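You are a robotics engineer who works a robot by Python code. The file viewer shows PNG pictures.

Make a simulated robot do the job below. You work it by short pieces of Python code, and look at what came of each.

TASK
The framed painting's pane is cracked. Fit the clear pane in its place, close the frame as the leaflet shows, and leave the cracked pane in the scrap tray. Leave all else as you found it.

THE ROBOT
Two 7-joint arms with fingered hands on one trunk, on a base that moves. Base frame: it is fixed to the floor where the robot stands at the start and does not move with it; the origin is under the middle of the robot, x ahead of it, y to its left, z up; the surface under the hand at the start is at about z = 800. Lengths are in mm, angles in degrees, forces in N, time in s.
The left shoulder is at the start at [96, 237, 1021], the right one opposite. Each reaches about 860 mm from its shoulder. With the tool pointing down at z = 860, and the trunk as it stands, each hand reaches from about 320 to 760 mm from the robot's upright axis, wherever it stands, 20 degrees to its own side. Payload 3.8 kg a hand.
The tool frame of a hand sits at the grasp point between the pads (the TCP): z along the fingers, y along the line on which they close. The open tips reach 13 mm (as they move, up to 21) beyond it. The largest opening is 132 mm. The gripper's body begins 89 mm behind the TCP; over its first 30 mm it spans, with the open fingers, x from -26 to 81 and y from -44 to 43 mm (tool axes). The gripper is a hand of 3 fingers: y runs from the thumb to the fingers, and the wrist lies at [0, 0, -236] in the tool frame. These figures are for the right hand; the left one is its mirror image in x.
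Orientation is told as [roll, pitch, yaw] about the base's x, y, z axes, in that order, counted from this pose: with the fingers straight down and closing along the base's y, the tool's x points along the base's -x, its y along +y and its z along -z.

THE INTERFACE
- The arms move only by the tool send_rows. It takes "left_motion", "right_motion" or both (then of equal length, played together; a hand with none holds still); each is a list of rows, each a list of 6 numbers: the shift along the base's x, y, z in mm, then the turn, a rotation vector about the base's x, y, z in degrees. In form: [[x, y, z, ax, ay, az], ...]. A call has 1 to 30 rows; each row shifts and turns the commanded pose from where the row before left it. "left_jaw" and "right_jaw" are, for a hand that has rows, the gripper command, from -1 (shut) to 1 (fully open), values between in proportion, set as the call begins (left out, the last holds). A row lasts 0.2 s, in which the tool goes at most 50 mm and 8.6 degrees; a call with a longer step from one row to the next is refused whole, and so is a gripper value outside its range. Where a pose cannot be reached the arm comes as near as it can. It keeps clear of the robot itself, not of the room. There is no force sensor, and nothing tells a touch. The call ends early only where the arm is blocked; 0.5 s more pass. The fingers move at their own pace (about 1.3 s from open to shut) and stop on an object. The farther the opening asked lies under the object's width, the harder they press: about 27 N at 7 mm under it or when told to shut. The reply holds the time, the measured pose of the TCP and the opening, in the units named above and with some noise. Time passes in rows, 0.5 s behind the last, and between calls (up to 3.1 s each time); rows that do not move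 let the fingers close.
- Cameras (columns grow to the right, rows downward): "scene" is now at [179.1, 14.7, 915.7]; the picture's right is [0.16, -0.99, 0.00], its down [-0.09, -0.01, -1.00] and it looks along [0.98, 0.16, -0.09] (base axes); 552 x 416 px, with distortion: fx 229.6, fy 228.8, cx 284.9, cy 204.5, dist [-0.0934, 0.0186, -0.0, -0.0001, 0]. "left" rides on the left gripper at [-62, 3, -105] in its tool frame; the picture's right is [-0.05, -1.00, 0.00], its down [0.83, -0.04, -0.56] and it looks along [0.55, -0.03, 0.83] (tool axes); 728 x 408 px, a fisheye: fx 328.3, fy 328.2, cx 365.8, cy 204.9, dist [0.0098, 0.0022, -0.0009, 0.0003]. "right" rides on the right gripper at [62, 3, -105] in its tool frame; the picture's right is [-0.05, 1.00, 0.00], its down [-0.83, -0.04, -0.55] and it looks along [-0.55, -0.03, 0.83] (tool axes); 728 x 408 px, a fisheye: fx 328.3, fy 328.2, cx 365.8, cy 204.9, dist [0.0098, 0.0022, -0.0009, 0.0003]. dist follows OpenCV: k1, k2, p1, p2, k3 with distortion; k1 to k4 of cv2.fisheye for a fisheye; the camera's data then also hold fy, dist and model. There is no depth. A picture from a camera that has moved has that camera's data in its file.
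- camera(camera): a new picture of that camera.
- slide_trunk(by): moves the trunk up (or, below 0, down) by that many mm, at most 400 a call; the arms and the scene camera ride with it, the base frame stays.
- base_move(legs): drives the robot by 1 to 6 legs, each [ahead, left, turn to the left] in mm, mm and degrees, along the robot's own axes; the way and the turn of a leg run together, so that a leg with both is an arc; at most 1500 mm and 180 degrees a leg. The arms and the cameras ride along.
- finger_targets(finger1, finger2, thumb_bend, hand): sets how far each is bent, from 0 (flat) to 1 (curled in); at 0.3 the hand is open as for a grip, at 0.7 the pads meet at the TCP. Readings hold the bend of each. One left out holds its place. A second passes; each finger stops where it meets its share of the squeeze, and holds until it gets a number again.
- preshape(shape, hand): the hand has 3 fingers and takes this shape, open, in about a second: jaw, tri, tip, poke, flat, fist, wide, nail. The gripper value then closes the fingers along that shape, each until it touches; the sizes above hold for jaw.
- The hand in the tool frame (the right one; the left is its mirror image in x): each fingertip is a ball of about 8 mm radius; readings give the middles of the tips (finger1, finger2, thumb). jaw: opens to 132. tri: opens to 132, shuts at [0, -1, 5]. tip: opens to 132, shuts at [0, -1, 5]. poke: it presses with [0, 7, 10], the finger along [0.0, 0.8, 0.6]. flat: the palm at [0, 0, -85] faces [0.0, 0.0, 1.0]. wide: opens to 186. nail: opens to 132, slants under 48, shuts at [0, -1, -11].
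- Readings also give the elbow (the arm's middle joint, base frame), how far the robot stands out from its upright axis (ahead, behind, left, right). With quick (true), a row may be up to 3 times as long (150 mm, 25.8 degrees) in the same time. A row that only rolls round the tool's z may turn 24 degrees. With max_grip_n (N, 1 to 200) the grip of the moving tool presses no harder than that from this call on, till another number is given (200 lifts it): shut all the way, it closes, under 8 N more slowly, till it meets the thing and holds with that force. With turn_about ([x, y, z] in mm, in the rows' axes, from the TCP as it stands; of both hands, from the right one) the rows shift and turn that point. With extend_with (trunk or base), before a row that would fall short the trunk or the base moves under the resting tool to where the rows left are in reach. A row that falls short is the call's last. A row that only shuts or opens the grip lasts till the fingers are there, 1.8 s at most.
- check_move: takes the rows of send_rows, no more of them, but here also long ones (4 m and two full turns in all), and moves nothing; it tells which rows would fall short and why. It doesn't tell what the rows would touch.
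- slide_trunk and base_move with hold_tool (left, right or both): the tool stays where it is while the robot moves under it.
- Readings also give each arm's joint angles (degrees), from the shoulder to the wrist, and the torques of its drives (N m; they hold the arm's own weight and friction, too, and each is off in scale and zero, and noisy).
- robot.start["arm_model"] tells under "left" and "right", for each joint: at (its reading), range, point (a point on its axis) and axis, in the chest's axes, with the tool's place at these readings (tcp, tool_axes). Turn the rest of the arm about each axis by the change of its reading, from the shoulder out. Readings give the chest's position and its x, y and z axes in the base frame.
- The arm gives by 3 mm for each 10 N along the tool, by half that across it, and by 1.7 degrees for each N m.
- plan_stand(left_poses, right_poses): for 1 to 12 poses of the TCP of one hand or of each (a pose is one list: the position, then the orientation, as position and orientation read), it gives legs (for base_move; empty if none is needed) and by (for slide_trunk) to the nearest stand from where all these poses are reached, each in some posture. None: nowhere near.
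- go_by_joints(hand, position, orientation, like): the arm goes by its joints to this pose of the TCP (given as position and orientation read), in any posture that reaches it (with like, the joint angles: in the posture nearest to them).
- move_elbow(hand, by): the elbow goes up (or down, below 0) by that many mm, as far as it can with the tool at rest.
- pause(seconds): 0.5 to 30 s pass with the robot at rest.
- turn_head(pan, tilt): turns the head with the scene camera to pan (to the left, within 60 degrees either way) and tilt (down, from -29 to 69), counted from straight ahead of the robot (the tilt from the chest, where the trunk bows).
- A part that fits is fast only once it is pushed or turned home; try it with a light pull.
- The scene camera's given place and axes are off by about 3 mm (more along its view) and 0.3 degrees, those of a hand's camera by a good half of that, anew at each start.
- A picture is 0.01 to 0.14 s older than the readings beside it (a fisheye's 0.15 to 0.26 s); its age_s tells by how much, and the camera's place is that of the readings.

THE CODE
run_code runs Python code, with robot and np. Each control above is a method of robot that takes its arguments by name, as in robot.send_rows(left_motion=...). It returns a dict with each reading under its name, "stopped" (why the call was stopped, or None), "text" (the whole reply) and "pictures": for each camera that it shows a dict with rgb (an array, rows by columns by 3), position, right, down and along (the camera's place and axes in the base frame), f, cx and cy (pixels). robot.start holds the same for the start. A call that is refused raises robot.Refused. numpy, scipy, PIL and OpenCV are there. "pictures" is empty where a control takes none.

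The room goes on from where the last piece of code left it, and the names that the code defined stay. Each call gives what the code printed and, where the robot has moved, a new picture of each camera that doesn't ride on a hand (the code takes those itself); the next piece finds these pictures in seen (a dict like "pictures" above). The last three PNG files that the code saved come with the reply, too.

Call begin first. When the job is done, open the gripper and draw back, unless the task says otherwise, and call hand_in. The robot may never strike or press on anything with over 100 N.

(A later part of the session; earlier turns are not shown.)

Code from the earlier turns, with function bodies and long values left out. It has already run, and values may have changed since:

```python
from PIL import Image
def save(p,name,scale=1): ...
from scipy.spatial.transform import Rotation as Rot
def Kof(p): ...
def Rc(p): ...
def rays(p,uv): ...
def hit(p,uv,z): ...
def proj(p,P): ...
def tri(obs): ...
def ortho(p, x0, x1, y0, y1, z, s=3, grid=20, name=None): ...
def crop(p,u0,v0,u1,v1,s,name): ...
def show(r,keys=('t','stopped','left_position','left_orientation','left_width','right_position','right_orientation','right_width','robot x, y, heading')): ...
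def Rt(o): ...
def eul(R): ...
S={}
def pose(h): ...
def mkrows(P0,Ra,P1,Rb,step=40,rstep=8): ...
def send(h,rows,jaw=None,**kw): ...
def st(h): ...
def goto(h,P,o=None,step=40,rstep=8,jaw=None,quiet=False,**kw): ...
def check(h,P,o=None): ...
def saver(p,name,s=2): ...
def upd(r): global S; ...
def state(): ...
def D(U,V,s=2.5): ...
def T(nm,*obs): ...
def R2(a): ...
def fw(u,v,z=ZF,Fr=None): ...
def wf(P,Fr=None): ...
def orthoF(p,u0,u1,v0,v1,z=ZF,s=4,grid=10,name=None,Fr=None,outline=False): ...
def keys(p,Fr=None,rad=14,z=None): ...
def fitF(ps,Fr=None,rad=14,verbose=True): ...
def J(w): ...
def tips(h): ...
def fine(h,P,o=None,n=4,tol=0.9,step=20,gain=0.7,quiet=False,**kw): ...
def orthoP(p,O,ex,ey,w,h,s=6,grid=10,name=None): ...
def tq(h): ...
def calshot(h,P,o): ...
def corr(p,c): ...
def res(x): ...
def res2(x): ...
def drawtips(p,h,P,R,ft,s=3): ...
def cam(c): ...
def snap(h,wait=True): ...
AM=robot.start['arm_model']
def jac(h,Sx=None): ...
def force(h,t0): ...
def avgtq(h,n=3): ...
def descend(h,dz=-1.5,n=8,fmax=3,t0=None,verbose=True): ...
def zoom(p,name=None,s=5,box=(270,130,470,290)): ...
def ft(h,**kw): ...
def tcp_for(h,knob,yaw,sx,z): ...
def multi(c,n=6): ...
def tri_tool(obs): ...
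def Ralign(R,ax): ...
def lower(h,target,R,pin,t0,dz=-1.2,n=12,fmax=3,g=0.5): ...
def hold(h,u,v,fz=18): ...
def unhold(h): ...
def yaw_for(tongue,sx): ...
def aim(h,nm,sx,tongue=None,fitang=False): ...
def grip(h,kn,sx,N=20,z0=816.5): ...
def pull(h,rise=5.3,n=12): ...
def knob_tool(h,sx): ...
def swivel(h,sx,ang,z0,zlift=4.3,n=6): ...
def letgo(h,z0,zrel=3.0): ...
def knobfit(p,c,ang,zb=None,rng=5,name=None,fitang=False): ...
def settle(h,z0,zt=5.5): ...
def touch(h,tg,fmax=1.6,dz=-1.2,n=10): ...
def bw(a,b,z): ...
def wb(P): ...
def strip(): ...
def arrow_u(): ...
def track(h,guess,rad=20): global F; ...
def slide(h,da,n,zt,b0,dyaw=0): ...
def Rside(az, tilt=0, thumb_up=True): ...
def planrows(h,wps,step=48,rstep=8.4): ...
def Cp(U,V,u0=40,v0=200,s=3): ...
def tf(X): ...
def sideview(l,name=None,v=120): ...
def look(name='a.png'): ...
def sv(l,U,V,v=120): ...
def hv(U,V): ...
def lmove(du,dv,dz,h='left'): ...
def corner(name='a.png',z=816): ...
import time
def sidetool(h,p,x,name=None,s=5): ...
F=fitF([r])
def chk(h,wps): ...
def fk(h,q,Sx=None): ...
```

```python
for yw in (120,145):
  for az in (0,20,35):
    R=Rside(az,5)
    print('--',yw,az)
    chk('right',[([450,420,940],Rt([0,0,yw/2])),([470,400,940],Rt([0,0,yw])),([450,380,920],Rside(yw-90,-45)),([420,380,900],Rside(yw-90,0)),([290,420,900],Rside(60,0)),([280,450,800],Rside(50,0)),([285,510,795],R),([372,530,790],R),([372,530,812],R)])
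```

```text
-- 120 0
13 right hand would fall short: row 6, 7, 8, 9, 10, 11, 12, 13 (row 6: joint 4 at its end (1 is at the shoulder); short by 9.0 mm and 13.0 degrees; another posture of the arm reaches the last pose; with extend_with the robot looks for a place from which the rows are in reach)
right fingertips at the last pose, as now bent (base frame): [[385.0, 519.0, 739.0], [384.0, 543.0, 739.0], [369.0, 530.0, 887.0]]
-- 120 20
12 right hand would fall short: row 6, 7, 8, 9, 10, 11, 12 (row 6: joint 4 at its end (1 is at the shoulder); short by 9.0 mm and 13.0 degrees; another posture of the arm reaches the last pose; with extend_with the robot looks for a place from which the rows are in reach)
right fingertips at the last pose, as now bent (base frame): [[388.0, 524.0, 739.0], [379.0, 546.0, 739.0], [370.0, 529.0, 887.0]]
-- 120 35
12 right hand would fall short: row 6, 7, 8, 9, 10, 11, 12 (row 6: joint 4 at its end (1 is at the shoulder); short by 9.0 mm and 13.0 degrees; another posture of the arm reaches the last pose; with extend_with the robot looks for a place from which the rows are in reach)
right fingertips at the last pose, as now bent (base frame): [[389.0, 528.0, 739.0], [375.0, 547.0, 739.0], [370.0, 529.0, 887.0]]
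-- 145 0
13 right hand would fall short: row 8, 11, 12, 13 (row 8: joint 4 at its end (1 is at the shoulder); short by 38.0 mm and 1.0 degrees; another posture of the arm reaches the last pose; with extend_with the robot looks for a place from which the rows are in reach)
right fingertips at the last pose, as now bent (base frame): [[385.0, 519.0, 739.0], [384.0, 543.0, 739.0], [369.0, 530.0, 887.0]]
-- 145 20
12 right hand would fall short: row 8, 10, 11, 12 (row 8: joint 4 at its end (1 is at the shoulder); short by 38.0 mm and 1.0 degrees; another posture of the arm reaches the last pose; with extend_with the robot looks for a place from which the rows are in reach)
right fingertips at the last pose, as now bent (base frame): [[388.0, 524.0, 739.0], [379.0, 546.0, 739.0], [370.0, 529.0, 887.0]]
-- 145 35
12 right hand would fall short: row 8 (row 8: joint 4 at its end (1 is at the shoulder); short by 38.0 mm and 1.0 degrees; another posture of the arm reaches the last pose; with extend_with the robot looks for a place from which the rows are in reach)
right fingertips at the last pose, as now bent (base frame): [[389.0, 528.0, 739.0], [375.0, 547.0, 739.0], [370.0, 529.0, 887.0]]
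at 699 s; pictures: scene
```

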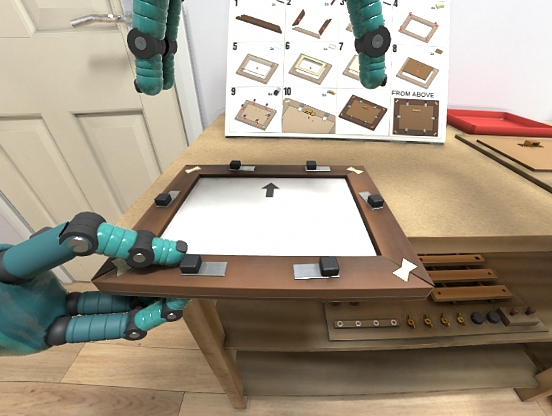

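```python
FB=np.array([0.3,0.65,0.82,0.96])
FJ=np.array([[[31,-97],[61.7,-47],[69,-15],[74.5,4.5]],
             [[31,-97],[41,-41],[27.5,-12],[15.5,5.6]],
             [[31,-97],[31,-40],[7,-18],[-11.8,-11.6]],
             [[31,-97],[26.5,-39.5],[-5,-29],[-23.7,-35]]])
def digit(b,x,sg):
    Jn=np.array([[np.interp(b,FB,FJ[:,i,k]) for k in range(2)] for i in range(4)])
    if 0.3<b<0.65:
        w=np.sin(np.pi*(b-0.3)/0.35); Jn[3,1]+=5*w; Jn[2,1]+=3*w; Jn[1,1]+=1*w
    pts=[];rad=[]
    for i,(r0,r1) in enumerate([(11,10),(9.5,9),(9,8)]):
        for t in np.linspace(0,1,7):
            p=Jn[i]*(1-t)+Jn[i+1]*t; pts.append([x,sg*p[0],p[1]]); rad.append(r0*(1-t)+r1*t)
    return np.array(pts),np.array(rad)
def handpts(h,b1,b2,bt):
    sx=1 if h=='right' else -1
    ps=[digit(bt,0,-1),digit(b1,12*sx,1),digit(b2,-12*sx,1)]
    P=[p for p,_ in ps];Rr=[r for _,r in ps]
    palm=np.array([[0,y,z] for y in(-16,0,16) for z in (-113,-130)]+[[0,0,-160],[0,0,-190],[0,0,-236]]); P.append(palm); Rr.append(np.r_[np.full(6,29.),40,45,50])
    camp=np.array([[62*sx,3,-108],[70*sx,3,-122],[45*sx,3,-120]]); P.append(camp); Rr.append(np.array([14,14,9.]))
    return np.vstack(P),np.concatenate(Rr)
def dbox(X,lo,hi):
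    d=np.maximum(np.maximum(np.array(lo)-X,X-np.array(hi)),0); return np.linalg.norm(d,axis=1)
def obst(a):
    return {'near':([-93,-118,800.5],[-59.5,118,805]),'near2':([-93,-118,800.5],[-65.5,118,816.5]),'right':([-93,-118,800.5],[93,-84.5,816.5]),'left':([-93,84.5,800.5],[93,118,816.5]),
    'knobs':([-85,-54,816],[-74,54,827]),'bench':([-a,-900,775],[500,158,800.5]),'under':([-a+25,-900,0],[500,158,775])}
def Rgen(az,tl,psi):
    R=Rside(az,tl,False)   # thumb down
    return R@Rot.from_euler('z',-psi,degrees=True).as_matrix()
print(Rgen(90,0,90).round(2))
LP,LR=handpts('left',0.66,0.65,0.3); Pl,Rl=pose('left'); LW=np.array([tf(x) for x in Pl+LP@Rl.T])
def clear(R,bt,tipF,bf=0.3,det=False):
    Pp,Rr=handpts('right',bf,bf,bt); X=(Pp-Pp[20])@R.T+tipF
    out={k:(dbox(X,*b)-Rr).min() for k,b in obst(27.4).items()}
    out['lh']=(np.linalg.norm(X[:,None]-LW[None],axis=2)-Rr[:,None]-LR[None]).min()
    return out if det else min(out.values())
res=[]
for az in (45,60,75,90,105):
  for tl in (15,25,35,45):
    for psi in (45,60,75,90):
      for bt in (0.3,0.4,0.5):
        R=Rgen(az,tl,psi)
        us=np.arange(-58,-28,1.)
        rg=[]
        for z in (797,808,818):
            ok=[u for u in us if clear(R,bt,np.array([u,-5,z]))>0]
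            rg.append((min(ok),max(ok)) if ok else (0,-1))
        Pp,_=handpts('right',.3,.3,bt); ax=Pp[20]-Pp[14]; ax/=np.linalg.norm(ax); back=np.cross([1,0,0],ax); back*=-np.sign(back[1])
        n=np.array([0.17,0,0.985]); nb=n@(R@back)
        res.append((min(r[1]-r[0] for r in rg),az,tl,psi,bt,rg,round(nb,2)))
res.sort(key=lambda r:-r[0])
for r_ in res[:40]: print(r_)
```

```text
[[-0. -1.  0.]
 [ 0.  0.  1.]
 [-1.  0.  0.]]
(np.float64(13.0), 75, 35, 60, 0.5, [(np.float64(-52.0), np.float64(-37.0)), (np.float64(-50.0), np.float64(-37.0)), (np.float64(-49.0), np.float64(-36.0))], np.float64(-0.11))
(np.float64(13.0), 75, 35, 75, 0.5, [(np.float64(-52.0), np.float64(-37.0)), (np.float64(-50.0), np.float64(-37.0)), (np.float64(-49.0), np.float64(-36.0))], np.float64(0.09))
(np.float64(13.0), 75, 35, 90, 0.5, [(np.float64(-52.0), np.float64(-37.0)), (np.float64(-50.0), np.float64(-37.0)), (np.float64(-49.0), np.float64(-36.0))], np.float64(0.29))
(np.float64(13.0), 75, 45, 45, 0.5, [(np.float64(-52.0), np.float64(-37.0)), (np.float64(-51.0), np.float64(-37.0)), (np.float64(-50.0), np.float64(-37.0))], np.float64(-0.19))
(np.float64(13.0), 75, 45, 60, 0.5, [(np.float64(-52.0), np.float64(-37.0)), (np.float64(-51.0), np.float64(-37.0)), (np.float64(-50.0), np.float64(-37.0))], np.float64(-0.03))
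(np.float64(13.0), 75, 45, 75, 0.5, [(np.float64(-52.0), np.float64(-38.0)), (np.float64(-51.0), np.float64(-38.0)), (np.float64(-51.0), np.float64(-37.0))], np.float64(0.14))
(np.float64(13.0), 75, 45, 90, 0.5, [(np.float64(-52.0), np.float64(-38.0)), (np.float64(-51.0), np.float64(-38.0)), (np.float64(-50.0), np.float64(-37.0))], np.float64(0.32))
(np.float64(13.0), 90, 35, 75, 0.4, [(np.float64(-52.0), np.float64(-36.0)), (np.float64(-50.0), np.float64(-36.0)), (np.float64(-49.0), np.float64(-36.0))], np.float64(-0.06))
(np.float64(13.0), 90, 35, 90, 0.4, [(np.float64(-52.0), np.float64(-36.0)), (np.float64(-50.0), np.float64(-36.0)), (np.float64(-49.0), np.float64(-36.0))], np.float64(0.16))
(np.float64(13.0), 90, 45, 60, 0.4, [(np.float64(-52.0), np.float64(-36.0)), (np.float64(-50.0), np.float64(-36.0)), (np.float64(-49.0), np.float64(-36.0))], np.float64(-0.22))
(np.float64(13.0), 90, 45, 75, 0.4, [(np.float64(-52.0), np.float64(-36.0)), (np.float64(-50.0), np.float64(-36.0)), (np.float64(-49.0), np.float64(-36.0))], np.float64(-0.03))
(np.float64(13.0), 90, 45, 90, 0.4, [(np.float64(-52.0), np.float64(-36.0)), (np.float64(-50.0), np.float64(-36.0)), (np.float64(-49.0), np.float64(-36.0))], np.float64(0.15))
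(np.float64(13.0), 105, 35, 90, 0.3, [(np.float64(-52.0), np.float64(-36.0)), (np.float64(-49.0), np.float64(-36.0)), (np.float64(-49.0), np.float64(-36.0))], np.float64(0.01))
(np.float64(13.0), 105, 45, 75, 0.3, [(np.float64(-52.0), np.float64(-36.0)), (np.float64(-50.0), np.float64(-36.0)), (np.float64(-49.0), np.float64(-36.0))], np.float64(-0.21))
(np.float64(13.0), 105, 45, 90, 0.3, [(np.float64(-52.0), np.float64(-36.0)), (np.float64(-49.0), np.float64(-36.0)), (np.float64(-48.0), np.float64(-35.0))], np.float64(-0.02))
(np.float64(12.0), 45, 45, 60, 0.5, [(np.float64(-52.0), np.float64(-36.0)), (np.float64(-47.0), np.float64(-34.0)), (np.float64(-42.0), np.float64(-30.0))], np.float64(-0.03))
(np.float64(12.0), 60, 45, 45, 0.5, [(np.float64(-52.0), np.float64(-36.0)), (np.float64(-49.0), np.float64(-35.0)), (np.float64(-46.0), np.float64(-34.0))], np.float64(-0.17))
(np.float64(12.0), 60, 45, 60, 0.5, [(np.float64(-52.0), np.float64(-36.0)), (np.float64(-49.0), np.float64(-35.0)), (np.float64(-46.0), np.float64(-34.0))], np.float64(-0.02))
(np.float64(12.0), 60, 45, 75, 0.5, [(np.float64(-52.0), np.float64(-36.0)), (np.float64(-49.0), np.float64(-35.0)), (np.float64(-46.0), np.float64(-34.0))], np.float64(0.14))
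(np.float64(12.0), 60, 45, 90, 0.5, [(np.float64(-52.0), np.float64(-36.0)), (np.float64(-48.0), np.float64(-35.0)), (np.float64(-45.0), np.float64(-33.0))], np.float64(0.31))
(np.float64(12.0), 75, 35, 90, 0.4, [(np.float64(-52.0), np.float64(-36.0)), (np.float64(-46.0), np.float64(-34.0)), (np.float64(-42.0), np.float64(-30.0))], np.float64(0.15))
(np.float64(12.0), 75, 45, 45, 0.4, [(np.float64(-52.0), np.float64(-36.0)), (np.float64(-48.0), np.float64(-34.0)), (np.float64(-44.0), np.float64(-32.0))], np.float64(-0.37))
(np.float64(12.0), 75, 45, 60, 0.4, [(np.float64(-52.0), np.float64(-36.0)), (np.float64(-48.0), np.float64(-34.0)), (np.float64(-44.0), np.float64(-32.0))], np.float64(-0.21))
(np.float64(12.0), 75, 45, 75, 0.4, [(np.float64(-52.0), np.float64(-36.0)), (np.float64(-48.0), np.float64(-34.0)), (np.float64(-44.0), np.float64(-32.0))], np.float64(-0.03))
(np.float64(12.0), 75, 45, 90, 0.4, [(np.float64(-52.0), np.float64(-36.0)), (np.float64(-48.0), np.float64(-34.0)), (np.float64(-44.0), np.float64(-32.0))], np.float64(0.15))
(np.float64(12.0), 90, 25, 90, 0.4, [(np.float64(-52.0), np.float64(-36.0)), (np.float64(-50.0), np.float64(-36.0)), (np.float64(-48.0), np.float64(-36.0))], np.float64(0.16))
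(np.float64(12.0), 90, 45, 60, 0.3, [(np.float64(-52.0), np.float64(-36.0)), (np.float64(-46.0), np.float64(-34.0)), (np.float64(-43.0), np.float64(-31.0))], np.float64(-0.38))
(np.float64(12.0), 90, 45, 75, 0.3, [(np.float64(-52.0), np.float64(-36.0)), (np.float64(-46.0), np.float64(-34.0)), (np.float64(-42.0), np.float64(-30.0))], np.float64(-0.2))
(np.float64(12.0), 90, 45, 90, 0.3, [(np.float64(-52.0), np.float64(-36.0)), (np.float64(-47.0), np.float64(-34.0)), (np.float64(-43.0), np.float64(-31.0))], np.float64(-0.03))
(np.float64(12.0), 105, 35, 75, 0.3, [(np.float64(-52.0), np.float64(-37.0)), (np.float64(-50.0), np.float64(-37.0)), (np.float64(-49.0), np.float64(-37.0))], np.float64(-0.2))
(np.float64(11.0), 45, 45, 45, 0.5, [(np.float64(-52.0), np.float64(-36.0)), (np.float64(-47.0), np.float64(-34.0)), (np.float64(-42.0), np.float64(-31.0))], np.float64(-0.17))
(np.float64(11.0), 45, 45, 75, 0.5, [(np.float64(-52.0), np.float64(-36.0)), (np.float64(-46.0), np.float64(-34.0)), (np.float64(-41.0), np.float64(-30.0))], np.float64(0.13))
(np.float64(11.0), 45, 45, 90, 0.5, [(np.float64(-52.0), np.float64(-36.0)), (np.float64(-46.0), np.float64(-33.0)), (np.float64(-40.0), np.float64(-29.0))], np.float64(0.29))
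(np.float64(11.0), 60, 35, 45, 0.5, [(np.float64(-52.0), np.float64(-36.0)), (np.float64(-47.0), np.float64(-34.0)), (np.float64(-43.0), np.float64(-32.0))], np.float64(-0.28))
(np.float64(11.0), 60, 35, 60, 0.5, [(np.float64(-52.0), np.float64(-36.0)), (np.float64(-47.0), np.float64(-34.0)), (np.float64(-43.0), np.float64(-32.0))], np.float64(-0.11))
(np.float64(11.0), 60, 35, 75, 0.5, [(np.float64(-52.0), np.float64(-36.0)), (np.float64(-47.0), np.float64(-34.0)), (np.float64(-42.0), np.float64(-31.0))], np.float64(0.08))
(np.float64(11.0), 75, 35, 60, 0.4, [(np.float64(-52.0), np.float64(-36.0)), (np.float64(-46.0), np.float64(-34.0)), (np.float64(-41.0), np.float64(-30.0))], np.float64(-0.26))
(np.float64(11.0), 75, 35, 75, 0.4, [(np.float64(-52.0), np.float64(-36.0)), (np.float64(-46.0), np.float64(-34.0)), (np.float64(-41.0), np.float64(-30.0))], np.float64(-0.06))
(np.float64(11.0), 90, 35, 75, 0.3, [(np.float64(-52.0), np.float64(-36.0)), (np.float64(-45.0), np.float64(-33.0)), (np.float64(-40.0), np.float64(-29.0))], np.float64(-0.2))
(np.float64(11.0), 90, 35, 90, 0.3, [(np.float64(-52.0), np.float64(-36.0)), (np.float64(-45.0), np.float64(-33.0)), (np.float64(-41.0), np.float64(-30.0))], np.float64(0.01))
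at 699 s; pictures: none, as the robot has not moved
```

```python
Rlift=Rgen(85+F[2],35,70); tipT=np.array([0,-48,9.])
def tcpfor(u,v,z,R=None,tt=None):
    return fw(u,v,z)-(Rlift if R is None else R)@(tipT if tt is None else tt)
print(tcpfor(-39,-5,785),Rlift.round(2))
wps=[([450,420,940],Rt([0,0,35])),([470,400,940],Rt([0,0,70])),([440,380,900],Rgen(81,-45,70)),([380,370,880],Rgen(81,-10,70)),([280,370,870],Rgen(81,0,70)),([270,380,770],Rgen(81,20,70)),([270,420,750],Rlift),(tcpfor(-60,-5,750),Rlift),(tcpfor(-39,-5,785),Rlift),(tcpfor(-45,-5,820),Rlift)]
chk('right',wps);
```

```text
[320.67 522.66 793.29] [[-0.25 -0.96  0.13]
 [ 0.59 -0.04  0.81]
 [-0.77  0.28  0.57]]
11 right hand would fall short: row 8, 9, 10, 11 (row 8: the arm would meet the robot's body; short by 14.0 mm and 5.0 degrees; another posture of the arm reaches the last pose; with extend_with the robot looks for a place from which the rows are in reach)
right fingertips at the last pose, as now bent (base frame): [[242.0, 532.0, 844.0], [248.0, 517.0, 862.0], [387.0, 530.0, 810.0]]
at 699 s; pictures: scene
```

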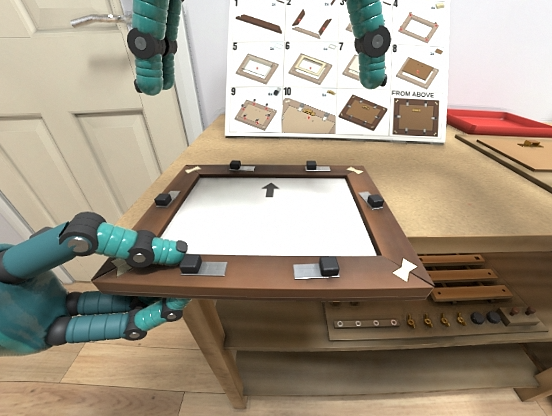

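```python
for az,tl,psi in [(85,35,70),(90,25,80),(90,35,85),(75,35,65)]:
    Rl_=Rgen(az+F[2],tl,psi)
    print('--',az,tl,psi)
    wps=[([450,420,940],Rt([0,0,35])),([470,400,940],Rt([0,0,70])),([440,380,900],Rgen(81,-45,psi)),([380,370,880],Rgen(81,-10,psi)),([290,350,870],Rgen(81,0,psi)),([290,350,770],Rgen(81,20,psi)),([300,380,760],Rl_),(tcpfor(-45,-5,770,Rl_),Rl_),(tcpfor(-39,-5,785,Rl_),Rl_),(tcpfor(-45,-5,820,Rl_),Rl_)]
    chk('right',wps);
```

```text
-- 85 35 70
11 right hand would fall short: row 9, 10, 11 (row 9: the arm would meet the robot's body; short by 103.0 mm and 0.0 degrees; another posture of the arm reaches the last pose; with extend_with the robot looks for a place from which the rows are in reach)
right fingertips at the last pose, as now bent (base frame): [[242.0, 532.0, 844.0], [248.0, 517.0, 862.0], [387.0, 530.0, 810.0]]
-- 90 25 80
11 right hand would fall short: row 8, 9, 10, 11 (row 8: joint 6, 7 at its end (1 is at the shoulder); short by 23.0 mm and 5.0 degrees; another posture of the arm reaches the last pose; with extend_with the robot looks for a place from which the rows are in reach)
right fingertips at the last pose, as now bent (base frame): [[240.0, 535.0, 828.0], [243.0, 524.0, 849.0], [388.0, 528.0, 814.0]]
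-- 90 35 85
11 right hand would fall short: row 7, 8, 9, 10, 11 (row 7: joint 6, 7 at its end (1 is at the shoulder); short by 15.0 mm and 3.0 degrees; another posture of the arm reaches the last pose; with extend_with the robot looks for a place from which the rows are in reach)
right fingertips at the last pose, as now bent (base frame): [[240.0, 540.0, 818.0], [241.0, 526.0, 837.0], [389.0, 528.0, 815.0]]
-- 75 35 65
12 right hand would fall short: row 9, 10, 11, 12 (row 9: the arm would meet the robot's body; short by 61.0 mm and 0.0 degrees; another posture of the arm reaches the last pose; with extend_with the robot looks for a place from which the rows are in reach)
right fingertips at the last pose, as now bent (base frame): [[245.0, 547.0, 852.0], [250.0, 531.0, 869.0], [386.0, 527.0, 808.0]]
at 699 s; pictures: scene
```

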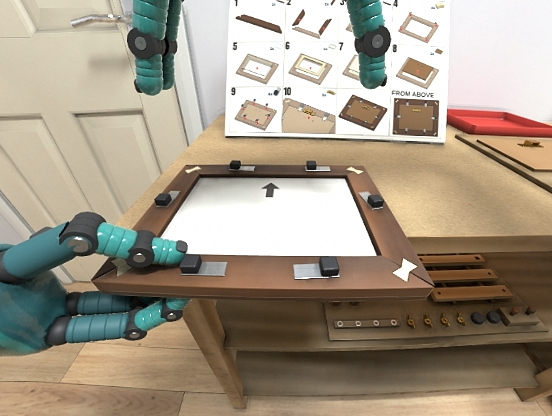

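```python
def chk(h,wps,pr=True):
    P,R=pose(h); rows=[]
    for P1,R1 in wps:
        P1=np.array(P1,float); rv=Rot.from_matrix(R1@R.T).as_rotvec(degrees=True)
        n=max(1,int(np.ceil(max(np.linalg.norm(rv)/45,np.linalg.norm(P1-P)/150))))
        rows+=[list(map(float,np.r_[(P1-P)/n,rv/n]))]*n; P,R=P1,R1
    r=robot.check_move(**{h+'_motion':rows})
    if pr: print(len(rows),r['text'].split('\n')[0][:170])
    return r
psi=70;Rl_=Rlift
pre=[([450,420,940],Rt([0,0,35])),([470,400,940],Rt([0,0,70])),([440,380,900],Rgen(81,-45,psi)),([380,370,880],Rgen(81,-10,psi)),([290,350,870],Rgen(81,0,psi)),([290,350,770],Rgen(81,20,psi)),([300,380,760],Rl_)]
for off in ([0,0,0],[50,0,0],[100,0,0],[200,0,0],[0,0,-60],[0,0,60],[0,-50,0],[0,-80,0]):
    print(off,end=' '); chk('right',pre+[(np.array([300,380,760])+off,Rl_),(tcpfor(-39,-5,785)+off,Rl_)])
```

```text
[0, 0, 0] 10 right hand would fall short: row 10 (row 10: the arm would meet the robot's body; short by 95.0 mm and 0.0 degrees; another posture of the arm reaches the last pose; with
[50, 0, 0] 10 right hand would fall short: row 10 (row 10: the arm would meet the robot's body; short by 65.0 mm and 0.0 degrees; another posture of the arm reaches the last pose; with
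[100, 0, 0] 10 right hand would fall short: row 10 (row 10: the arm would meet the robot's body; short by 43.0 mm and 0.0 degrees; another posture of the arm reaches the last pose; with
[200, 0, 0] 11 right hand would fall short: row 10, 11 (row 10: joint 6, 7 at its end (1 is at the shoulder); short by 62.0 mm and 0.0 degrees; another posture of the arm reaches the la
[0, 0, -60] 10 right hand would fall short: row 9, 10 (row 9: joint 6, 7 at its end (1 is at the shoulder); short by 56.0 mm and 0.0 degrees; another posture of the arm reaches the last
[0, 0, 60] 10 every row is in reach
[0, -50, 0] 10 right hand would fall short: row 10 (row 10: the arm would meet the robot's body; short by 17.0 mm and 0.0 degrees; another posture of the arm reaches the last pose; with
[0, -80, 0] 10 every row is in reach
at 699 s; pictures: scene
```

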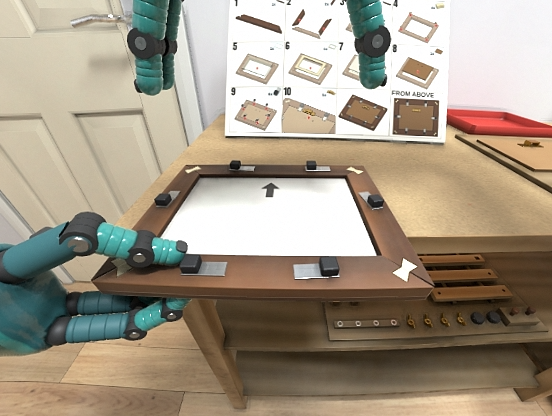

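```python
from scipy.optimize import least_squares
def ik(h,P,R,q0,w0=0.02,Sx=None,q1=None):
    rg=np.array(AM[h]['range'])
    def f(q):
        t,Rr,_=fk(h,q,Sx); e=np.r_[t-P,3*Rot.from_matrix(Rr@R.T).as_rotvec(degrees=True),w0*(q-q0)]
        return e if q1 is None else np.r_[e,q[0]-q1]
    s_=least_squares(f,np.clip(q0,rg[:,0]+1.1,rg[:,1]-1.1),bounds=(rg[:,0]+1,rg[:,1]-1))
    return s_.x,np.linalg.norm(s_.fun[:6])
def postures(h,P,R,n=40,Sx=None):
    rg=np.array(AM[h]['range']); out=[]; rs=np.random.RandomState(0)
    for i in range(n):
        q0=rs.uniform(rg[:,0],rg[:,1]); q,e=ik(h,P,R,q0,0.002,Sx)
        if e<1: out.append((q,np.minimum(q-rg[:,0],rg[:,1]-q).min(),fk(h,q,Sx)[2][3]))
    out.sort(key=lambda o:o[0][0])
    for q,m,el in out: print(q.round(),round(m),el.round())
postures('right',tcpfor(-39,-5,790),Rlift)
```

```text
[  9.  10. -17.  91. 136. -79. 171.] 1 [ 24. 252. 775.]
[  9.  10. -17.  91. 136. -79. 171.] 1 [ 24. 252. 775.]
[  9.  10. -17.  91. 136. -79. 171.] 1 [ 24. 252. 775.]
[ 10. -22.  19.  91. -76. 109.   8.] 1 [ 32. 410. 793.]
[ 10.  13. -21.  91. -40.  76. -12.] 36 [ 31. 234. 777.]
[ 18.  27. -38.  91. 160. -68. 152.] 4 [ 75. 168. 792.]
[ 18.  28. -38.  91. -19.  68. -28.] 47 [ 75. 167. 792.]
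[ 19.  28. -40.  91. 162. -67. 151.] 2 [ 79. 164. 794.]
[ 19.  29. -40.  91. 163. -67. 150.] 1 [ 81. 162. 794.]
[ 19.  29. -40.  91. 163. -67. 150.] 1 [ 81. 162. 794.]
[ 20.  30. -42.  91. -15.  67. -32.] 48 [ 88. 156. 797.]
[ 22.  33. -47.  91.  -9.  66. -36.] 49 [101. 146. 803.]
[ 23.  33. -48.  91.  -8.  66. -37.] 49 [105. 143. 804.]
[ 27.  37. -54.  92.  -1.  65. -43.] 50 [126. 131. 813.]
[ 27.  37. -55.  92.  -1.  65. -43.] 50 [127. 131. 813.]
[ 28.  37. -57.  92.   1.  65. -45.] 50 [133. 128. 816.]
[ 41.  43. -76.  92.  20.  68. -60.] 47 [195. 113. 844.]
[ 48.  44. -86.  92.  29.  71. -68.] 44 [227. 114. 858.]
[  51.   44.  -91.   92. -148.  -73.  110.] 16 [240. 116. 865.]
[ 52.  44. -92.  92.  34.  73. -71.] 42 [244. 117. 867.]
[  55.   44.  -96.   92. -143.  -75.  106.] 21 [256. 121. 872.]
[  62.   42. -107.   92. -136.  -80.  100.] 28 [287. 134. 887.]
[  67.   41. -113.   92.   49.   83.  -83.] 32 [305. 145. 896.]
[  73.   38. -122.   92.   55.   89.  -87.] 25 [329. 165. 908.]
[  76.   35. -128.   92. -120.  -93.   90.] 19 [344. 182. 916.]
[  77.   34. -130.   92. -119.  -95.   89.] 17 [348. 188. 918.]
at 699 s; pictures: none, as the robot has not moved
```

```python
def simj(h,qa,qb,n=11):
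    for t in np.linspace(0,1,n):
        q=np.array(qa)*(1-t)+np.array(qb)*t; T_,R_,pts=fk(h,q)
        Pp,Rr=handpts(h,.3,.3,.3); X=T_+Pp@R_.T
        print(round(t,1),'tcp',T_.round(),'wrist',pts[5].round(),'elb',pts[3].round(),'zmin',(X[:,2]-Rr).min().round(),'xmax',(X[:,0]+Rr).max().round(),'ymax',(X[:,1]+Rr).max().round())
qa,e=ik('right',np.array([500,200,1000.]),Rt([0,0,0]),np.array(S['right_joint angles'])); print(qa.round(),e)
Pb=np.array([290,230,900.]); Rb=Rgen(60,10,70)
qb,e=ik('right',Pb,Rb,np.array([22,50,-47,110,-9,66,-36.])); print(qb.round(),e)
simj('right',qa,qb)
```

```text
[ 104.   86.  -61.  104.  104. -101.  -48.] 0.012918241034868081
[-32.  66.  11. 117.   2.  64. -25.] 0.018659352172316408
0.0 tcp [ 500.  200. 1000.] wrist [ 500.  200. 1236.] elb [ 265.   26. 1174.] zmin 987.0 xmax 550.0 ymax 283.0
0.1 tcp [554. 217. 945.] wrist [ 506.  194. 1176.] elb [ 266.   20. 1137.] zmin 925.0 xmax 578.0 ymax 300.0
0.2 tcp [597. 229. 903.] wrist [ 502.  183. 1115.] elb [ 257.   13. 1098.] zmin 874.0 xmax 621.0 ymax 312.0
0.3 tcp [624. 237. 876.] wrist [ 489.  170. 1058.] elb [ 239.    6. 1061.] zmin 839.0 xmax 645.0 ymax 318.0
0.4 tcp [633. 238. 861.] wrist [ 465.  153. 1004.] elb [ 210.   -1. 1028.] zmin 818.0 xmax 650.0 ymax 317.0
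0.5 tcp [623. 233. 858.] wrist [432. 134. 957.] elb [ 172.   -6. 1002.] zmin 811.0 xmax 648.0 ymax 310.0
0.6 tcp [592. 226. 863.] wrist [391. 113. 916.] elb [127. -10. 985.] zmin 815.0 xmax 626.0 ymax 300.0
0.7 tcp [540. 220. 873.] wrist [343.  91. 885.] elb [ 78. -11. 979.] zmin 806.0 xmax 586.0 ymax 291.0
0.8 tcp [471. 219. 883.] wrist [289.  69. 865.] elb [ 27.  -8. 985.] zmin 798.0 xmax 527.0 ymax 284.0
0.9 tcp [387. 223. 892.] wrist [232.  48. 856.] elb [ -23.   -2. 1003.] zmin 796.0 xmax 452.0 ymax 281.0
1.0 tcp [290. 230. 900.] wrist [174.  28. 859.] elb [ -68.    9. 1034.] zmin 801.0 xmax 363.0 ymax 277.0
at 699 s; pictures: none, as the robot has not moved
```

```python
HP,HR=handpts('right',.3,.3,.3)
def pathclear(h,qs,n=12):
    m=1e9
    for qa,qb in zip(qs[:-1],qs[1:]):
        for t in np.linspace(0,1,n):
            q=np.array(qa)*(1-t)+np.array(qb)*t; T_,R_,pts=fk(h,q)
            X=np.vstack([T_+HP@R_.T,pts[3:6]]); Rr=np.r_[HR,60,55,55]
            d1=dbox(X,[345,-900,0],[900,700,835])-Rr
            d2=dbox(X,[600,190,0],[900,640,1200])-Rr
            d3=dbox(X,[-100,400,700],[260,700,1200])-Rr
            m=min(m,d1.min(),d2.min(),d3.min())
    return m
qa,e=ik('right',np.array([470,230,1080.]),Rt([0,0,0]),np.array(S['right_joint angles'])); print(qa.round(),e)
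best=[]
for Pb in ([330,250,1000],[400,230,1020],[380,200,1060],[300,200,1000]):
  for az,tl in ((60,10),(45,10),(60,25)):
    for q1 in (10,30,50):
        qb,e=ik('right',np.array(Pb,float),Rgen(az,tl,70),np.array([q1,70,-30,120,-9,50,-36.]),q1=q1)
        if e<1: best.append((pathclear('right',[qa,qb]),Pb,az,tl,qb.round()))
best.sort(key=lambda b:-b[0])
for b in best[:10]: print(b)
```

```text
[ 112.   84.  -53.  105.  111. -112.  -40.] 0.010854279122135529
(np.float64(12.069602111603103), [330, 250, 1000], 45, 10, array([ 50., 124., -97., 142.,  56.,  74., -75.]))
(np.float64(9.408845225679329), [300, 200, 1000], 45, 10, array([  50.,  128., -104.,  135.,   49.,   84.,  -68.]))
(np.float64(9.231548739523987), [330, 250, 1000], 45, 10, array([ 30., 125., -79., 142.,  59.,  78., -78.]))
(np.float64(6.799126739257304), [400, 230, 1020], 45, 10, array([ 50., 124., -81., 135.,  64.,  68., -64.]))
(np.float64(0.674713302480427), [300, 200, 1000], 45, 10, array([ 30., 127., -87., 135.,  52.,  89., -73.]))
(np.float64(-3.1518365457812934), [330, 250, 1000], 60, 10, array([ 10., 126., -53., 132.,  52.,  84., -65.]))
(np.float64(-4.263944583809575), [380, 200, 1060], 45, 10, array([ 50., 134., -83., 134.,  61.,  75., -55.]))
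(np.float64(-6.157737900513553), [330, 250, 1000], 60, 10, array([ 30., 123., -70., 132.,  48.,  79., -61.]))
(np.float64(-8.101292450568431), [330, 250, 1000], 60, 10, array([ 50., 123., -88., 133.,  44.,  76., -58.]))
(np.float64(-8.666666666666668), [330, 250, 1000], 60, 25, array([ 10., 110., -49., 127.,  48.,  86., -65.]))
at 699 s; pictures: none, as the robot has not moved
```

```python
from scipy.optimize import minimize
def pathcost(h,qs,n=8,det=False):
    ms=[]
    for qa_,qb_ in zip(qs[:-1],qs[1:]):
        for t in np.linspace(0,1,n):
            q=np.array(qa_)*(1-t)+np.array(qb_)*t; T_,R_,pts=fk(h,q)
            X=np.vstack([T_+HP[::3]@R_.T,T_+HP[-12:]@R_.T,pts[3:6]]); Rr=np.r_[HR[::3],HR[-12:],60,55,55]
            def sd(lo,hi):
                d=np.maximum(np.array(lo)-X,X-np.array(hi)); return np.linalg.norm(np.maximum(d,0),axis=1)+np.minimum(d.max(1),0)-Rr
            ms.append([sd([345,-900,0],[900,700,835]).min(),sd([600,190,0],[900,640,1200]).min(),sd([-100,400,600],[260,700,1200]).min()])
    ms=np.array(ms)
    return ms.min(0) if det else (np.maximum(90-ms,0)**2).sum()
qa,e=ik('right',np.array([470,250,1000.]),Rt([0,0,0]),np.array(S['right_joint angles'])); print(qa.round(),e)
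qb,e=ik('right',np.array([215,200,800.]),Rgen(60,15,70),np.array([-10,50,0,110,-9,60,-36.])); print(qb.round(),e)
rg=np.array(AM['right']['range'])
x0=np.r_[[70,90,-50,100,60,-40,-30],[10,80,-20,110,10,30,-30]].astype(float)
def cost(x):
    qs=[qa,x[:7],x[7:],qb]
    return pathcost('right',qs,5)+0.05*sum(((b-a)**2).sum() for a,b in zip(qs[:-1],qs[1:]))
t0=time.time()
o_=minimize(cost,x0,method='L-BFGS-B',bounds=[(a+12,b-12) for a,b in rg]*2,options=dict(maxiter=40,eps=0.05))
q1w,q2w=o_.x[:7],o_.x[7:]; print(q1w.round(),q2w.round(),pathcost('right',[qa,q1w,q2w,qb],12,True),time.time()-t0)
for a,b in ((qa,q1w),(q1w,q2w),(q2w,qb)): simj('right',a,b,5)
```

```text
[ 105.   84.  -58.  113.  106. -100.  -36.] 0.01171150223808536
[-24.  55.  -3.  95.  -7.  85. -31.] 0.004732335896714797
[130. 135.  33.  90.  50. -36. -34.] [ 91. 135.  65. 103.  20.  28. -33.] [ -5.51  30.13 160.18] 10.011960744857788
0.0 tcp [ 470.  250. 1000.] wrist [ 470.  250. 1236.] elb [ 275.   32. 1174.] zmin 987.0 xmax 520.0 ymax 333.0
0.2 tcp [ 549.  199. 1265.] wrist [ 362.  171. 1407.] elb [ 203.    9. 1212.] zmin 1233.0 xmax 574.0 ymax 282.0
0.5 tcp [ 391.  107. 1564.] wrist [ 163.  109. 1499.] elb [ 119.   -2. 1225.] zmin 1449.0 xmax 411.0 ymax 188.0
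0.8 tcp [  20.   50. 1695.] wrist [ -69.   86. 1479.] elb [  34.    1. 1211.] zmin 1429.0 xmax 50.0 ymax 136.0
1.0 tcp [-375.   84. 1556.] wrist [-265.  106. 1348.] elb [ -41.   18. 1171.] zmin 1299.0 xmax -215.0 ymax 166.0
0.0 tcp [-375.   84. 1556.] wrist [-265.  106. 1348.] elb [ -41.   18. 1171.] zmin 1299.0 xmax -215.0 ymax 166.0
0.2 tcp [-394.  197. 1552.] wrist [-254.  146. 1368.] elb [ -44.   25. 1192.] zmin 1319.0 xmax -204.0 ymax 279.0
0.5 tcp [-381.  308. 1525.] wrist [-238.  182. 1385.] elb [ -44.   33. 1213.] zmin 1335.0 xmax -189.0 ymax 382.0
0.8 tcp [-342.  401. 1478.] wrist [-220.  215. 1397.] elb [ -40.   40. 1234.] zmin 1347.0 xmax -170.0 ymax 458.0
1.0 tcp [-282.  465. 1419.] wrist [-199.  244. 1405.] elb [ -33.   47. 1254.] zmin 1355.0 xmax -150.0 ymax 504.0
0.0 tcp [-282.  465. 1419.] wrist [-199.  244. 1405.] elb [ -33.   47. 1254.] zmin 1355.0 xmax -150.0 ymax 504.0
0.2 tcp [  85.  368. 1573.] wrist [ 111.  143. 1507.] elb [  94.    7. 1241.] zmin 1457.0 xmax 179.0 ymax 403.0
0.5 tcp [ 410.  252. 1384.] wrist [ 371.   29. 1317.] elb [ 144.  -23. 1128.] zmin 1267.0 xmax 468.0 ymax 289.0
0.8 tcp [ 444.  176. 1030.] wrist [366. -41. 977.] elb [  69.  -19. 1006.] zmin 924.0 xmax 516.0 ymax 218.0
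1.0 tcp [215. 200. 800.] wrist [101.   2. 739.] elb [-88.  44. 967.] zmin 689.0 xmax 289.0 ymax 246.0
at 699 s; pictures: none, as the robot has not moved
```

```python
r_=chk('right',[([470,400,980],Rt([0,0,0])),([470,200,980],Rt([0,0,0])),([350,50,970],Rt([0,0,0]))])
if 'every row' in r_['text']:
    send('right',planrows('right',[([470,400,980],Rt([0,0,0])),([470,200,980],Rt([0,0,0])),([350,50,970],Rt([0,0,0]))])); st('right'); st('left')
    qa=np.array(S['right_joint angles'])
    for w in ([60,-40,-50],[30,0,-45],[0,45,-35]):
        q=np.r_[qa[:4],w]; T_,R_,pts=fk('right',q); print(w,T_.round(),R_[:,2].round(2),pts[3].round())
```

```text
6 every row is in reach
right 702.5 [350.7, 49.8, 969.2] [0.1, 0.0, 0.1] w 131.7 q [87.3, 126.7, -64.3, 119.2, 113.0, -82.4, -76.2] elb [55.9, 4.1, 1231.2]
left 702.5 [339.1, 607.5, 810.4] [-89.9, 0.2, 15.0] w 14.0 q [-5.1, 27.4, -4.5, 125.3, -69.3, 54.4, -87.7] elb [-8.1, 930.7, 832.4]
[60, -40, -50] [ 541.  -29. 1090.] [ 0.81 -0.33 -0.49] [  55.    5. 1233.]
[30, 0, -45] [ 577.  105. 1173.] [ 0.96  0.24 -0.13] [  55.    5. 1233.]
[0, 45, -35] [ 465.  236. 1117.] [ 0.49  0.79 -0.37] [  55.    5. 1233.]
at 702 s; pictures: scene
```

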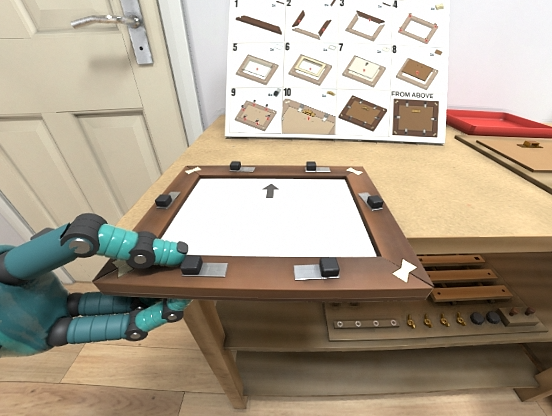

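```python
QS=[qa,np.r_[qa[:4],70,-45,-55],np.array([70,120,-55,119,35,0,-45.]),np.array([35,110,-35,119,10,40,-38.]),np.array([0,90,-15,115,0,60,-35.]),np.array([-20,62,-5,105,-7,75,-32.])]
for a,b in zip(QS[:-1],QS[1:]): simj('right',a,b,3); print(pathcost('right',[a,b],8,True).round())
```

```text
0.0 tcp [349.  49. 968.] wrist [ 349.   49. 1205.] elb [  55.    5. 1233.] zmin 956.0 xmax 399.0 ymax 132.0
0.5 tcp [443.  -8. 995.] wrist [ 349.   49. 1205.] elb [  55.    5. 1233.] zmin 963.0 xmax 473.0 ymax 99.0
1.0 tcp [ 522.  -26. 1061.] wrist [ 349.   49. 1205.] elb [  55.    5. 1233.] zmin 1018.0 xmax 552.0 ymax 99.0
[122. 149. 280.]
0.0 tcp [ 522.  -26. 1061.] wrist [ 349.   49. 1205.] elb [  55.    5. 1233.] zmin 1018.0 xmax 552.0 ymax 99.0
0.5 tcp [ 583.   41. 1086.] wrist [ 366.   58. 1179.] elb [  77.    2. 1232.] zmin 1037.0 xmax 602.0 ymax 121.0
1.0 tcp [ 592.  139. 1080.] wrist [ 378.   66. 1149.] elb [  97.   -1. 1226.] zmin 1026.0 xmax 635.0 ymax 213.0
[187.  23. 300.]
0.0 tcp [ 592.  139. 1080.] wrist [ 378.   66. 1149.] elb [  97.   -1. 1226.] zmin 1026.0 xmax 635.0 ymax 213.0
0.5 tcp [ 546.  229. 1013.] wrist [ 386.   74. 1093.] elb [ 122.   -7. 1208.] zmin 964.0 xmax 612.0 ymax 287.0
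1.0 tcp [454. 285. 953.] wrist [ 378.   77. 1034.] elb [ 133.  -15. 1180.] zmin 915.0 xmax 533.0 ymax 321.0
[ 82.   2. 146.]
0.0 tcp [454. 285. 953.] wrist [ 378.   77. 1034.] elb [ 133.  -15. 1180.] zmin 915.0 xmax 533.0 ymax 321.0
0.5 tcp [396. 299. 910.] wrist [354.  71. 959.] elb [ 124.  -27. 1122.] zmin 853.0 xmax 478.0 ymax 326.0
1.0 tcp [334. 291. 883.] wrist [305.  56. 896.] elb [  81.  -31. 1073.] zmin 806.0 xmax 416.0 ymax 313.0
[-4. 70. 90.]
0.0 tcp [334. 291. 883.] wrist [305.  56. 896.] elb [  81.  -31. 1073.] zmin 806.0 xmax 416.0 ymax 313.0
0.5 tcp [301. 269. 856.] wrist [248.  40. 831.] elb [  20.  -17. 1016.] zmin 761.0 xmax 382.0 ymax 298.0
1.0 tcp [253. 244. 828.] wrist [166.  30. 776.] elb [-53.  17. 979.] zmin 722.0 xmax 331.0 ymax 283.0
[-14. 186.  93.]
at 702 s; pictures: none, as the robot has not moved
```

```python
def gj(h,q):
    T_,R_,_=fk(h,q)
    r=upd(robot.go_by_joints(hand=h,position=list(map(float,T_)),orientation=list(map(float,eul(R_))),like=list(map(float,q))))
    print('stopped',r['stopped']); st(h); return r
for q in QS[1:4]:
    r_=gj('right',q)
    if r_['stopped']: break
st('left'); print(eul(Rlift))
wps=[([330,270,950],Rgen(62,-10,70)),([245,250,900],Rgen(60,0,70)),([240,260,800],Rgen(65,15,70)),([270,340,750],Rgen(75,30,70)),(tcpfor(-55,-60,750),Rlift),(tcpfor(-45,-5,765),Rlift),(tcpfor(-39,-5,785),Rlift),(tcpfor(-45,-5,820),Rlift)]
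chk('right',wps);
```

```text
stopped None
right 704.1 [522.2, -26.9, 1061.8] [-27.4, -46.7, 11.7] w 131.7 q [86.0, 126.9, -63.3, 119.3, 70.0, -44.8, -54.7] elb [55.7, 4.7, 1233.9]
stopped None
right 705.9 [592.9, 139.5, 1079.9] [-57.8, -56.6, 81.0] w 131.7 q [69.6, 120.2, -54.7, 119.2, 39.1, -0.1, -49.0] elb [99.1, -1.2, 1229.4]
stopped None
right 707.8 [453.9, 285.2, 954.3] [-35.1, -65.6, 107.6] w 131.7 q [44.5, 110.2, -45.2, 119.6, 10.4, 40.1, -39.0] elb [135.3, -12.2, 1183.0]
left 707.8 [339.2, 607.5, 810.5] [-89.9, 0.2, 15.1] w 13.6 q [-5.1, 27.4, -4.5, 125.3, -69.3, 54.3, -87.8] elb [-8.1, 930.7, 832.4]
[153.97 -50.33 -66.9 ]
8 every row is in reach
at 708 s; pictures: scene
```

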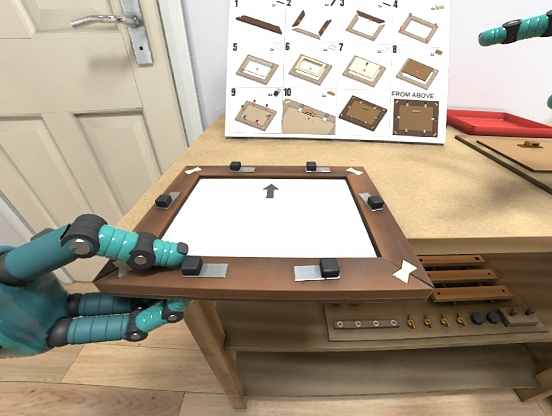

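```python
def modelclear(h,P,R,b=(.3,.3,.43)):
    Pp,Rr=handpts(h,*b); X=np.array([tf(x) for x in P+Pp@R.T])
    out={k:round((dbox(X,*bb)-Rr).min(),1) for k,bb in obst(wb(F)[0]).items()}
    if h=='right': out['lh']=round((np.linalg.norm(X[:,None]-LW[None],axis=2)-Rr[:,None]-LR[None]).min(),1)
    return {k:float(v) for k,v in out.items() if v<40}
P_,R_=pose('right')
for P1,R1 in wps[:6]:
    P1=np.array(P1,float)
    for t in (0.5,1):
        Rm=Rot.from_rotvec(Rot.from_matrix(R1@R_.T).as_rotvec()*t).as_matrix()@R_
        print((P_+(P1-P_)*t).round(),modelclear('right',P_+(P1-P_)*t,Rm))
    P_,R_=P1,R1
ft('right',thumb_bend=0.43); ft('right',thumb_bend=0.43)
send('right',planrows('right',wps[:3],step=35)); st('right'); st('left')
```

```text
[392. 278. 952.] {}
[330. 270. 950.] {}
[288. 260. 925.] {}
[245. 250. 900.] {}
[242. 255. 850.] {}
[240. 260. 800.] {}
[255. 300. 775.] {}
[270. 340. 750.] {}
[285. 405. 754.] {'bench': 37.3}
[301. 469. 758.] {'bench': 26.8, 'under': 39.7}
[308. 496. 766.] {'near': 38.1, 'bench': 17.9, 'under': 34.7}
[315. 523. 773.] {'near': 33.1, 'near2': 36.2, 'bench': 9.2, 'under': 29.7}
{'thumb_bend': 0.43} [[12.4, 73.6, 6.4], [-12.0, 74.2, 5.0], [0.1, -80.1, 1.6]] [0.3, 0.29, 0.31] 139.9 fingers
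{'thumb_bend': 0.43} [[12.4, 73.6, 6.4], [-12.0, 74.2, 5.0], [0.0, -78.9, 0.3]] [0.3, 0.29, 0.31] 139.0 fingers
right 713.0 [238.1, 259.3, 799.9] [127.7, -65.2, -60.0] w 136.4 q [27.1, 85.5, -85.9, 103.7, 29.9, 84.7, -74.0] elb [116.3, -23.8, 1029.2]
left 713.0 [339.2, 607.5, 810.5] [-89.9, 0.2, 15.1] w 13.6 q [-5.1, 27.3, -4.6, 125.1, -69.3, 54.4, -87.9] elb [-7.6, 930.7, 830.3]
at 713 s; pictures: scene
```

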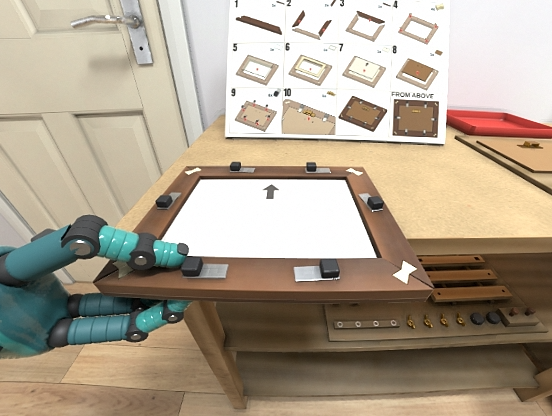

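```python
upd(robot.preshape(shape='jaw',hand='right'))
send('right',[[0]*6]*5,jaw=J(82)); print(S['right_fingertips'],S['right_bend'],S['right_width'])
p=snap('right'); sidetool('right',p,10,'f.png',s=5)
send('right',planrows('right',wps[3:5],step=25)); st('right'); st('left')
r=snap('right'); saver(r,'r.png',1.5)
```

```text
[[12.0, 49.5, 5.3], [-12.1, 49.6, 4.8], [0.6, -49.7, 4.2]] [0.45, 0.45, 0.46] 81.1
right 719.6 [303.1, 468.6, 759.0] [154.4, -50.3, -67.5] w 81.1 q [41.9, 45.2, -83.4, 83.2, 22.6, 80.9, -63.4] elb [197.7, 105.5, 853.4]
left 719.6 [339.2, 607.6, 810.6] [-90.0, 0.2, 15.1] w 13.0 q [-5.1, 27.4, -4.5, 125.2, -69.2, 54.4, -87.8] elb [-7.6, 930.7, 830.3]
at 720 s; pictures: scene, f.png, r.png
```

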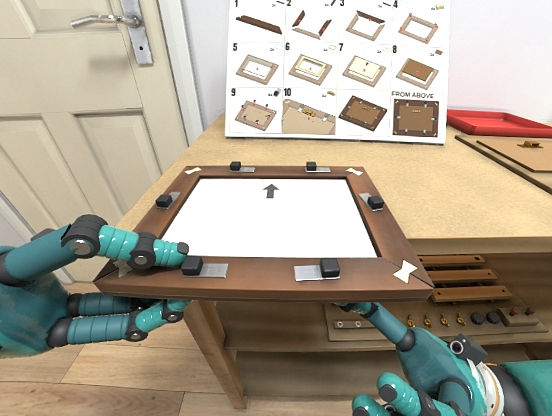

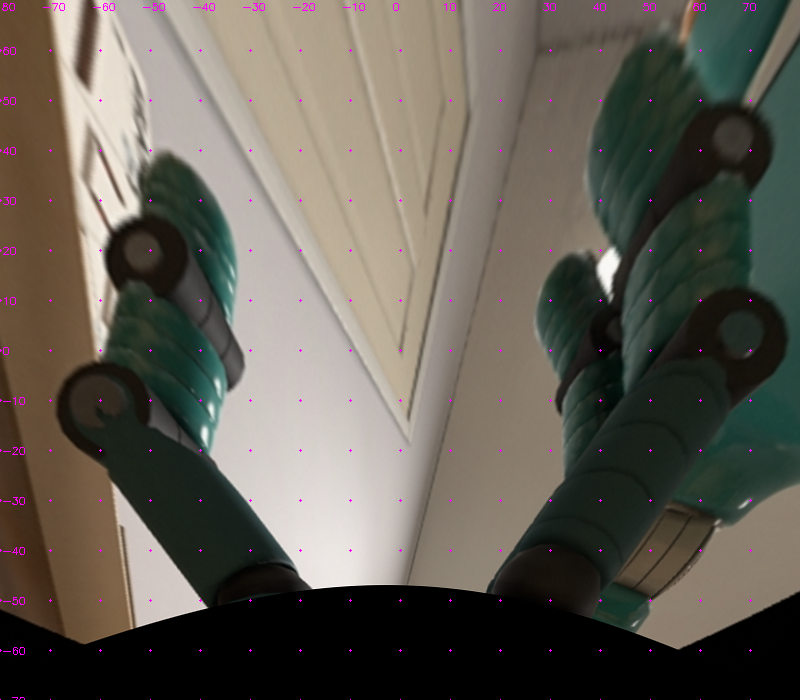

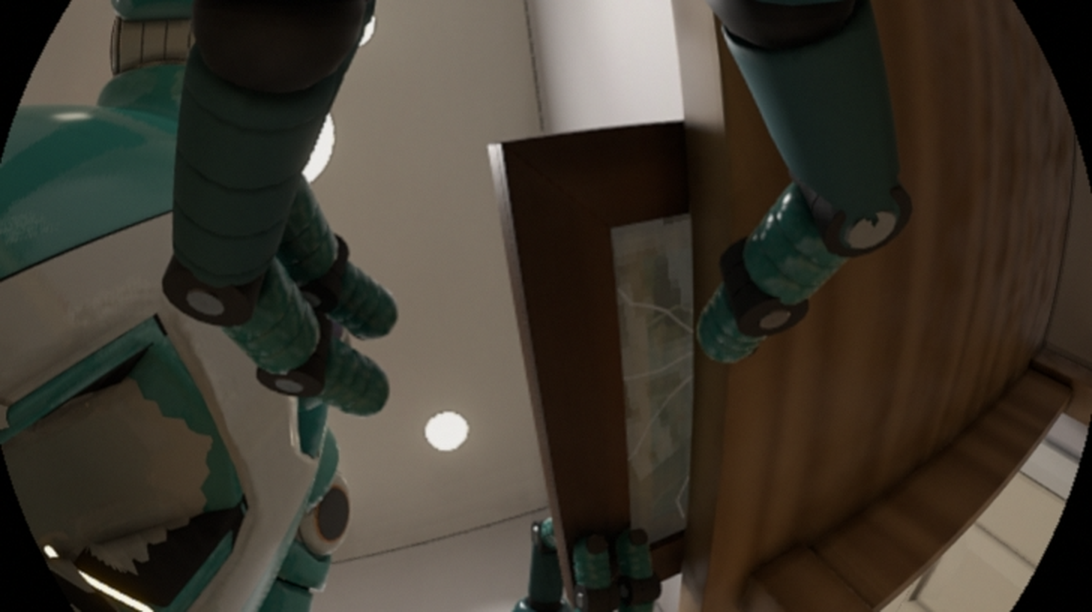

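```python
def gam(im,g=0.55): return (255*(im/255.)**g).astype(np.uint8)
im=orthoF(r,-110,0,-130,130,z=800.5,s=5,grid=10); Image.fromarray(gam(im)).save('o1.png')
s=cam('scene'); crop_=s['rgb'][0:150,220:455]; Image.fromarray(crop_).resize((235*5,150*5),Image.LANCZOS).save('o2.png')
print(r['position'],tf(r['position']))
```

```text
[271.18 419.39 651.59] [-127.   -124.48  651.59]
at 720 s; pictures: o1.png, o2.png
```

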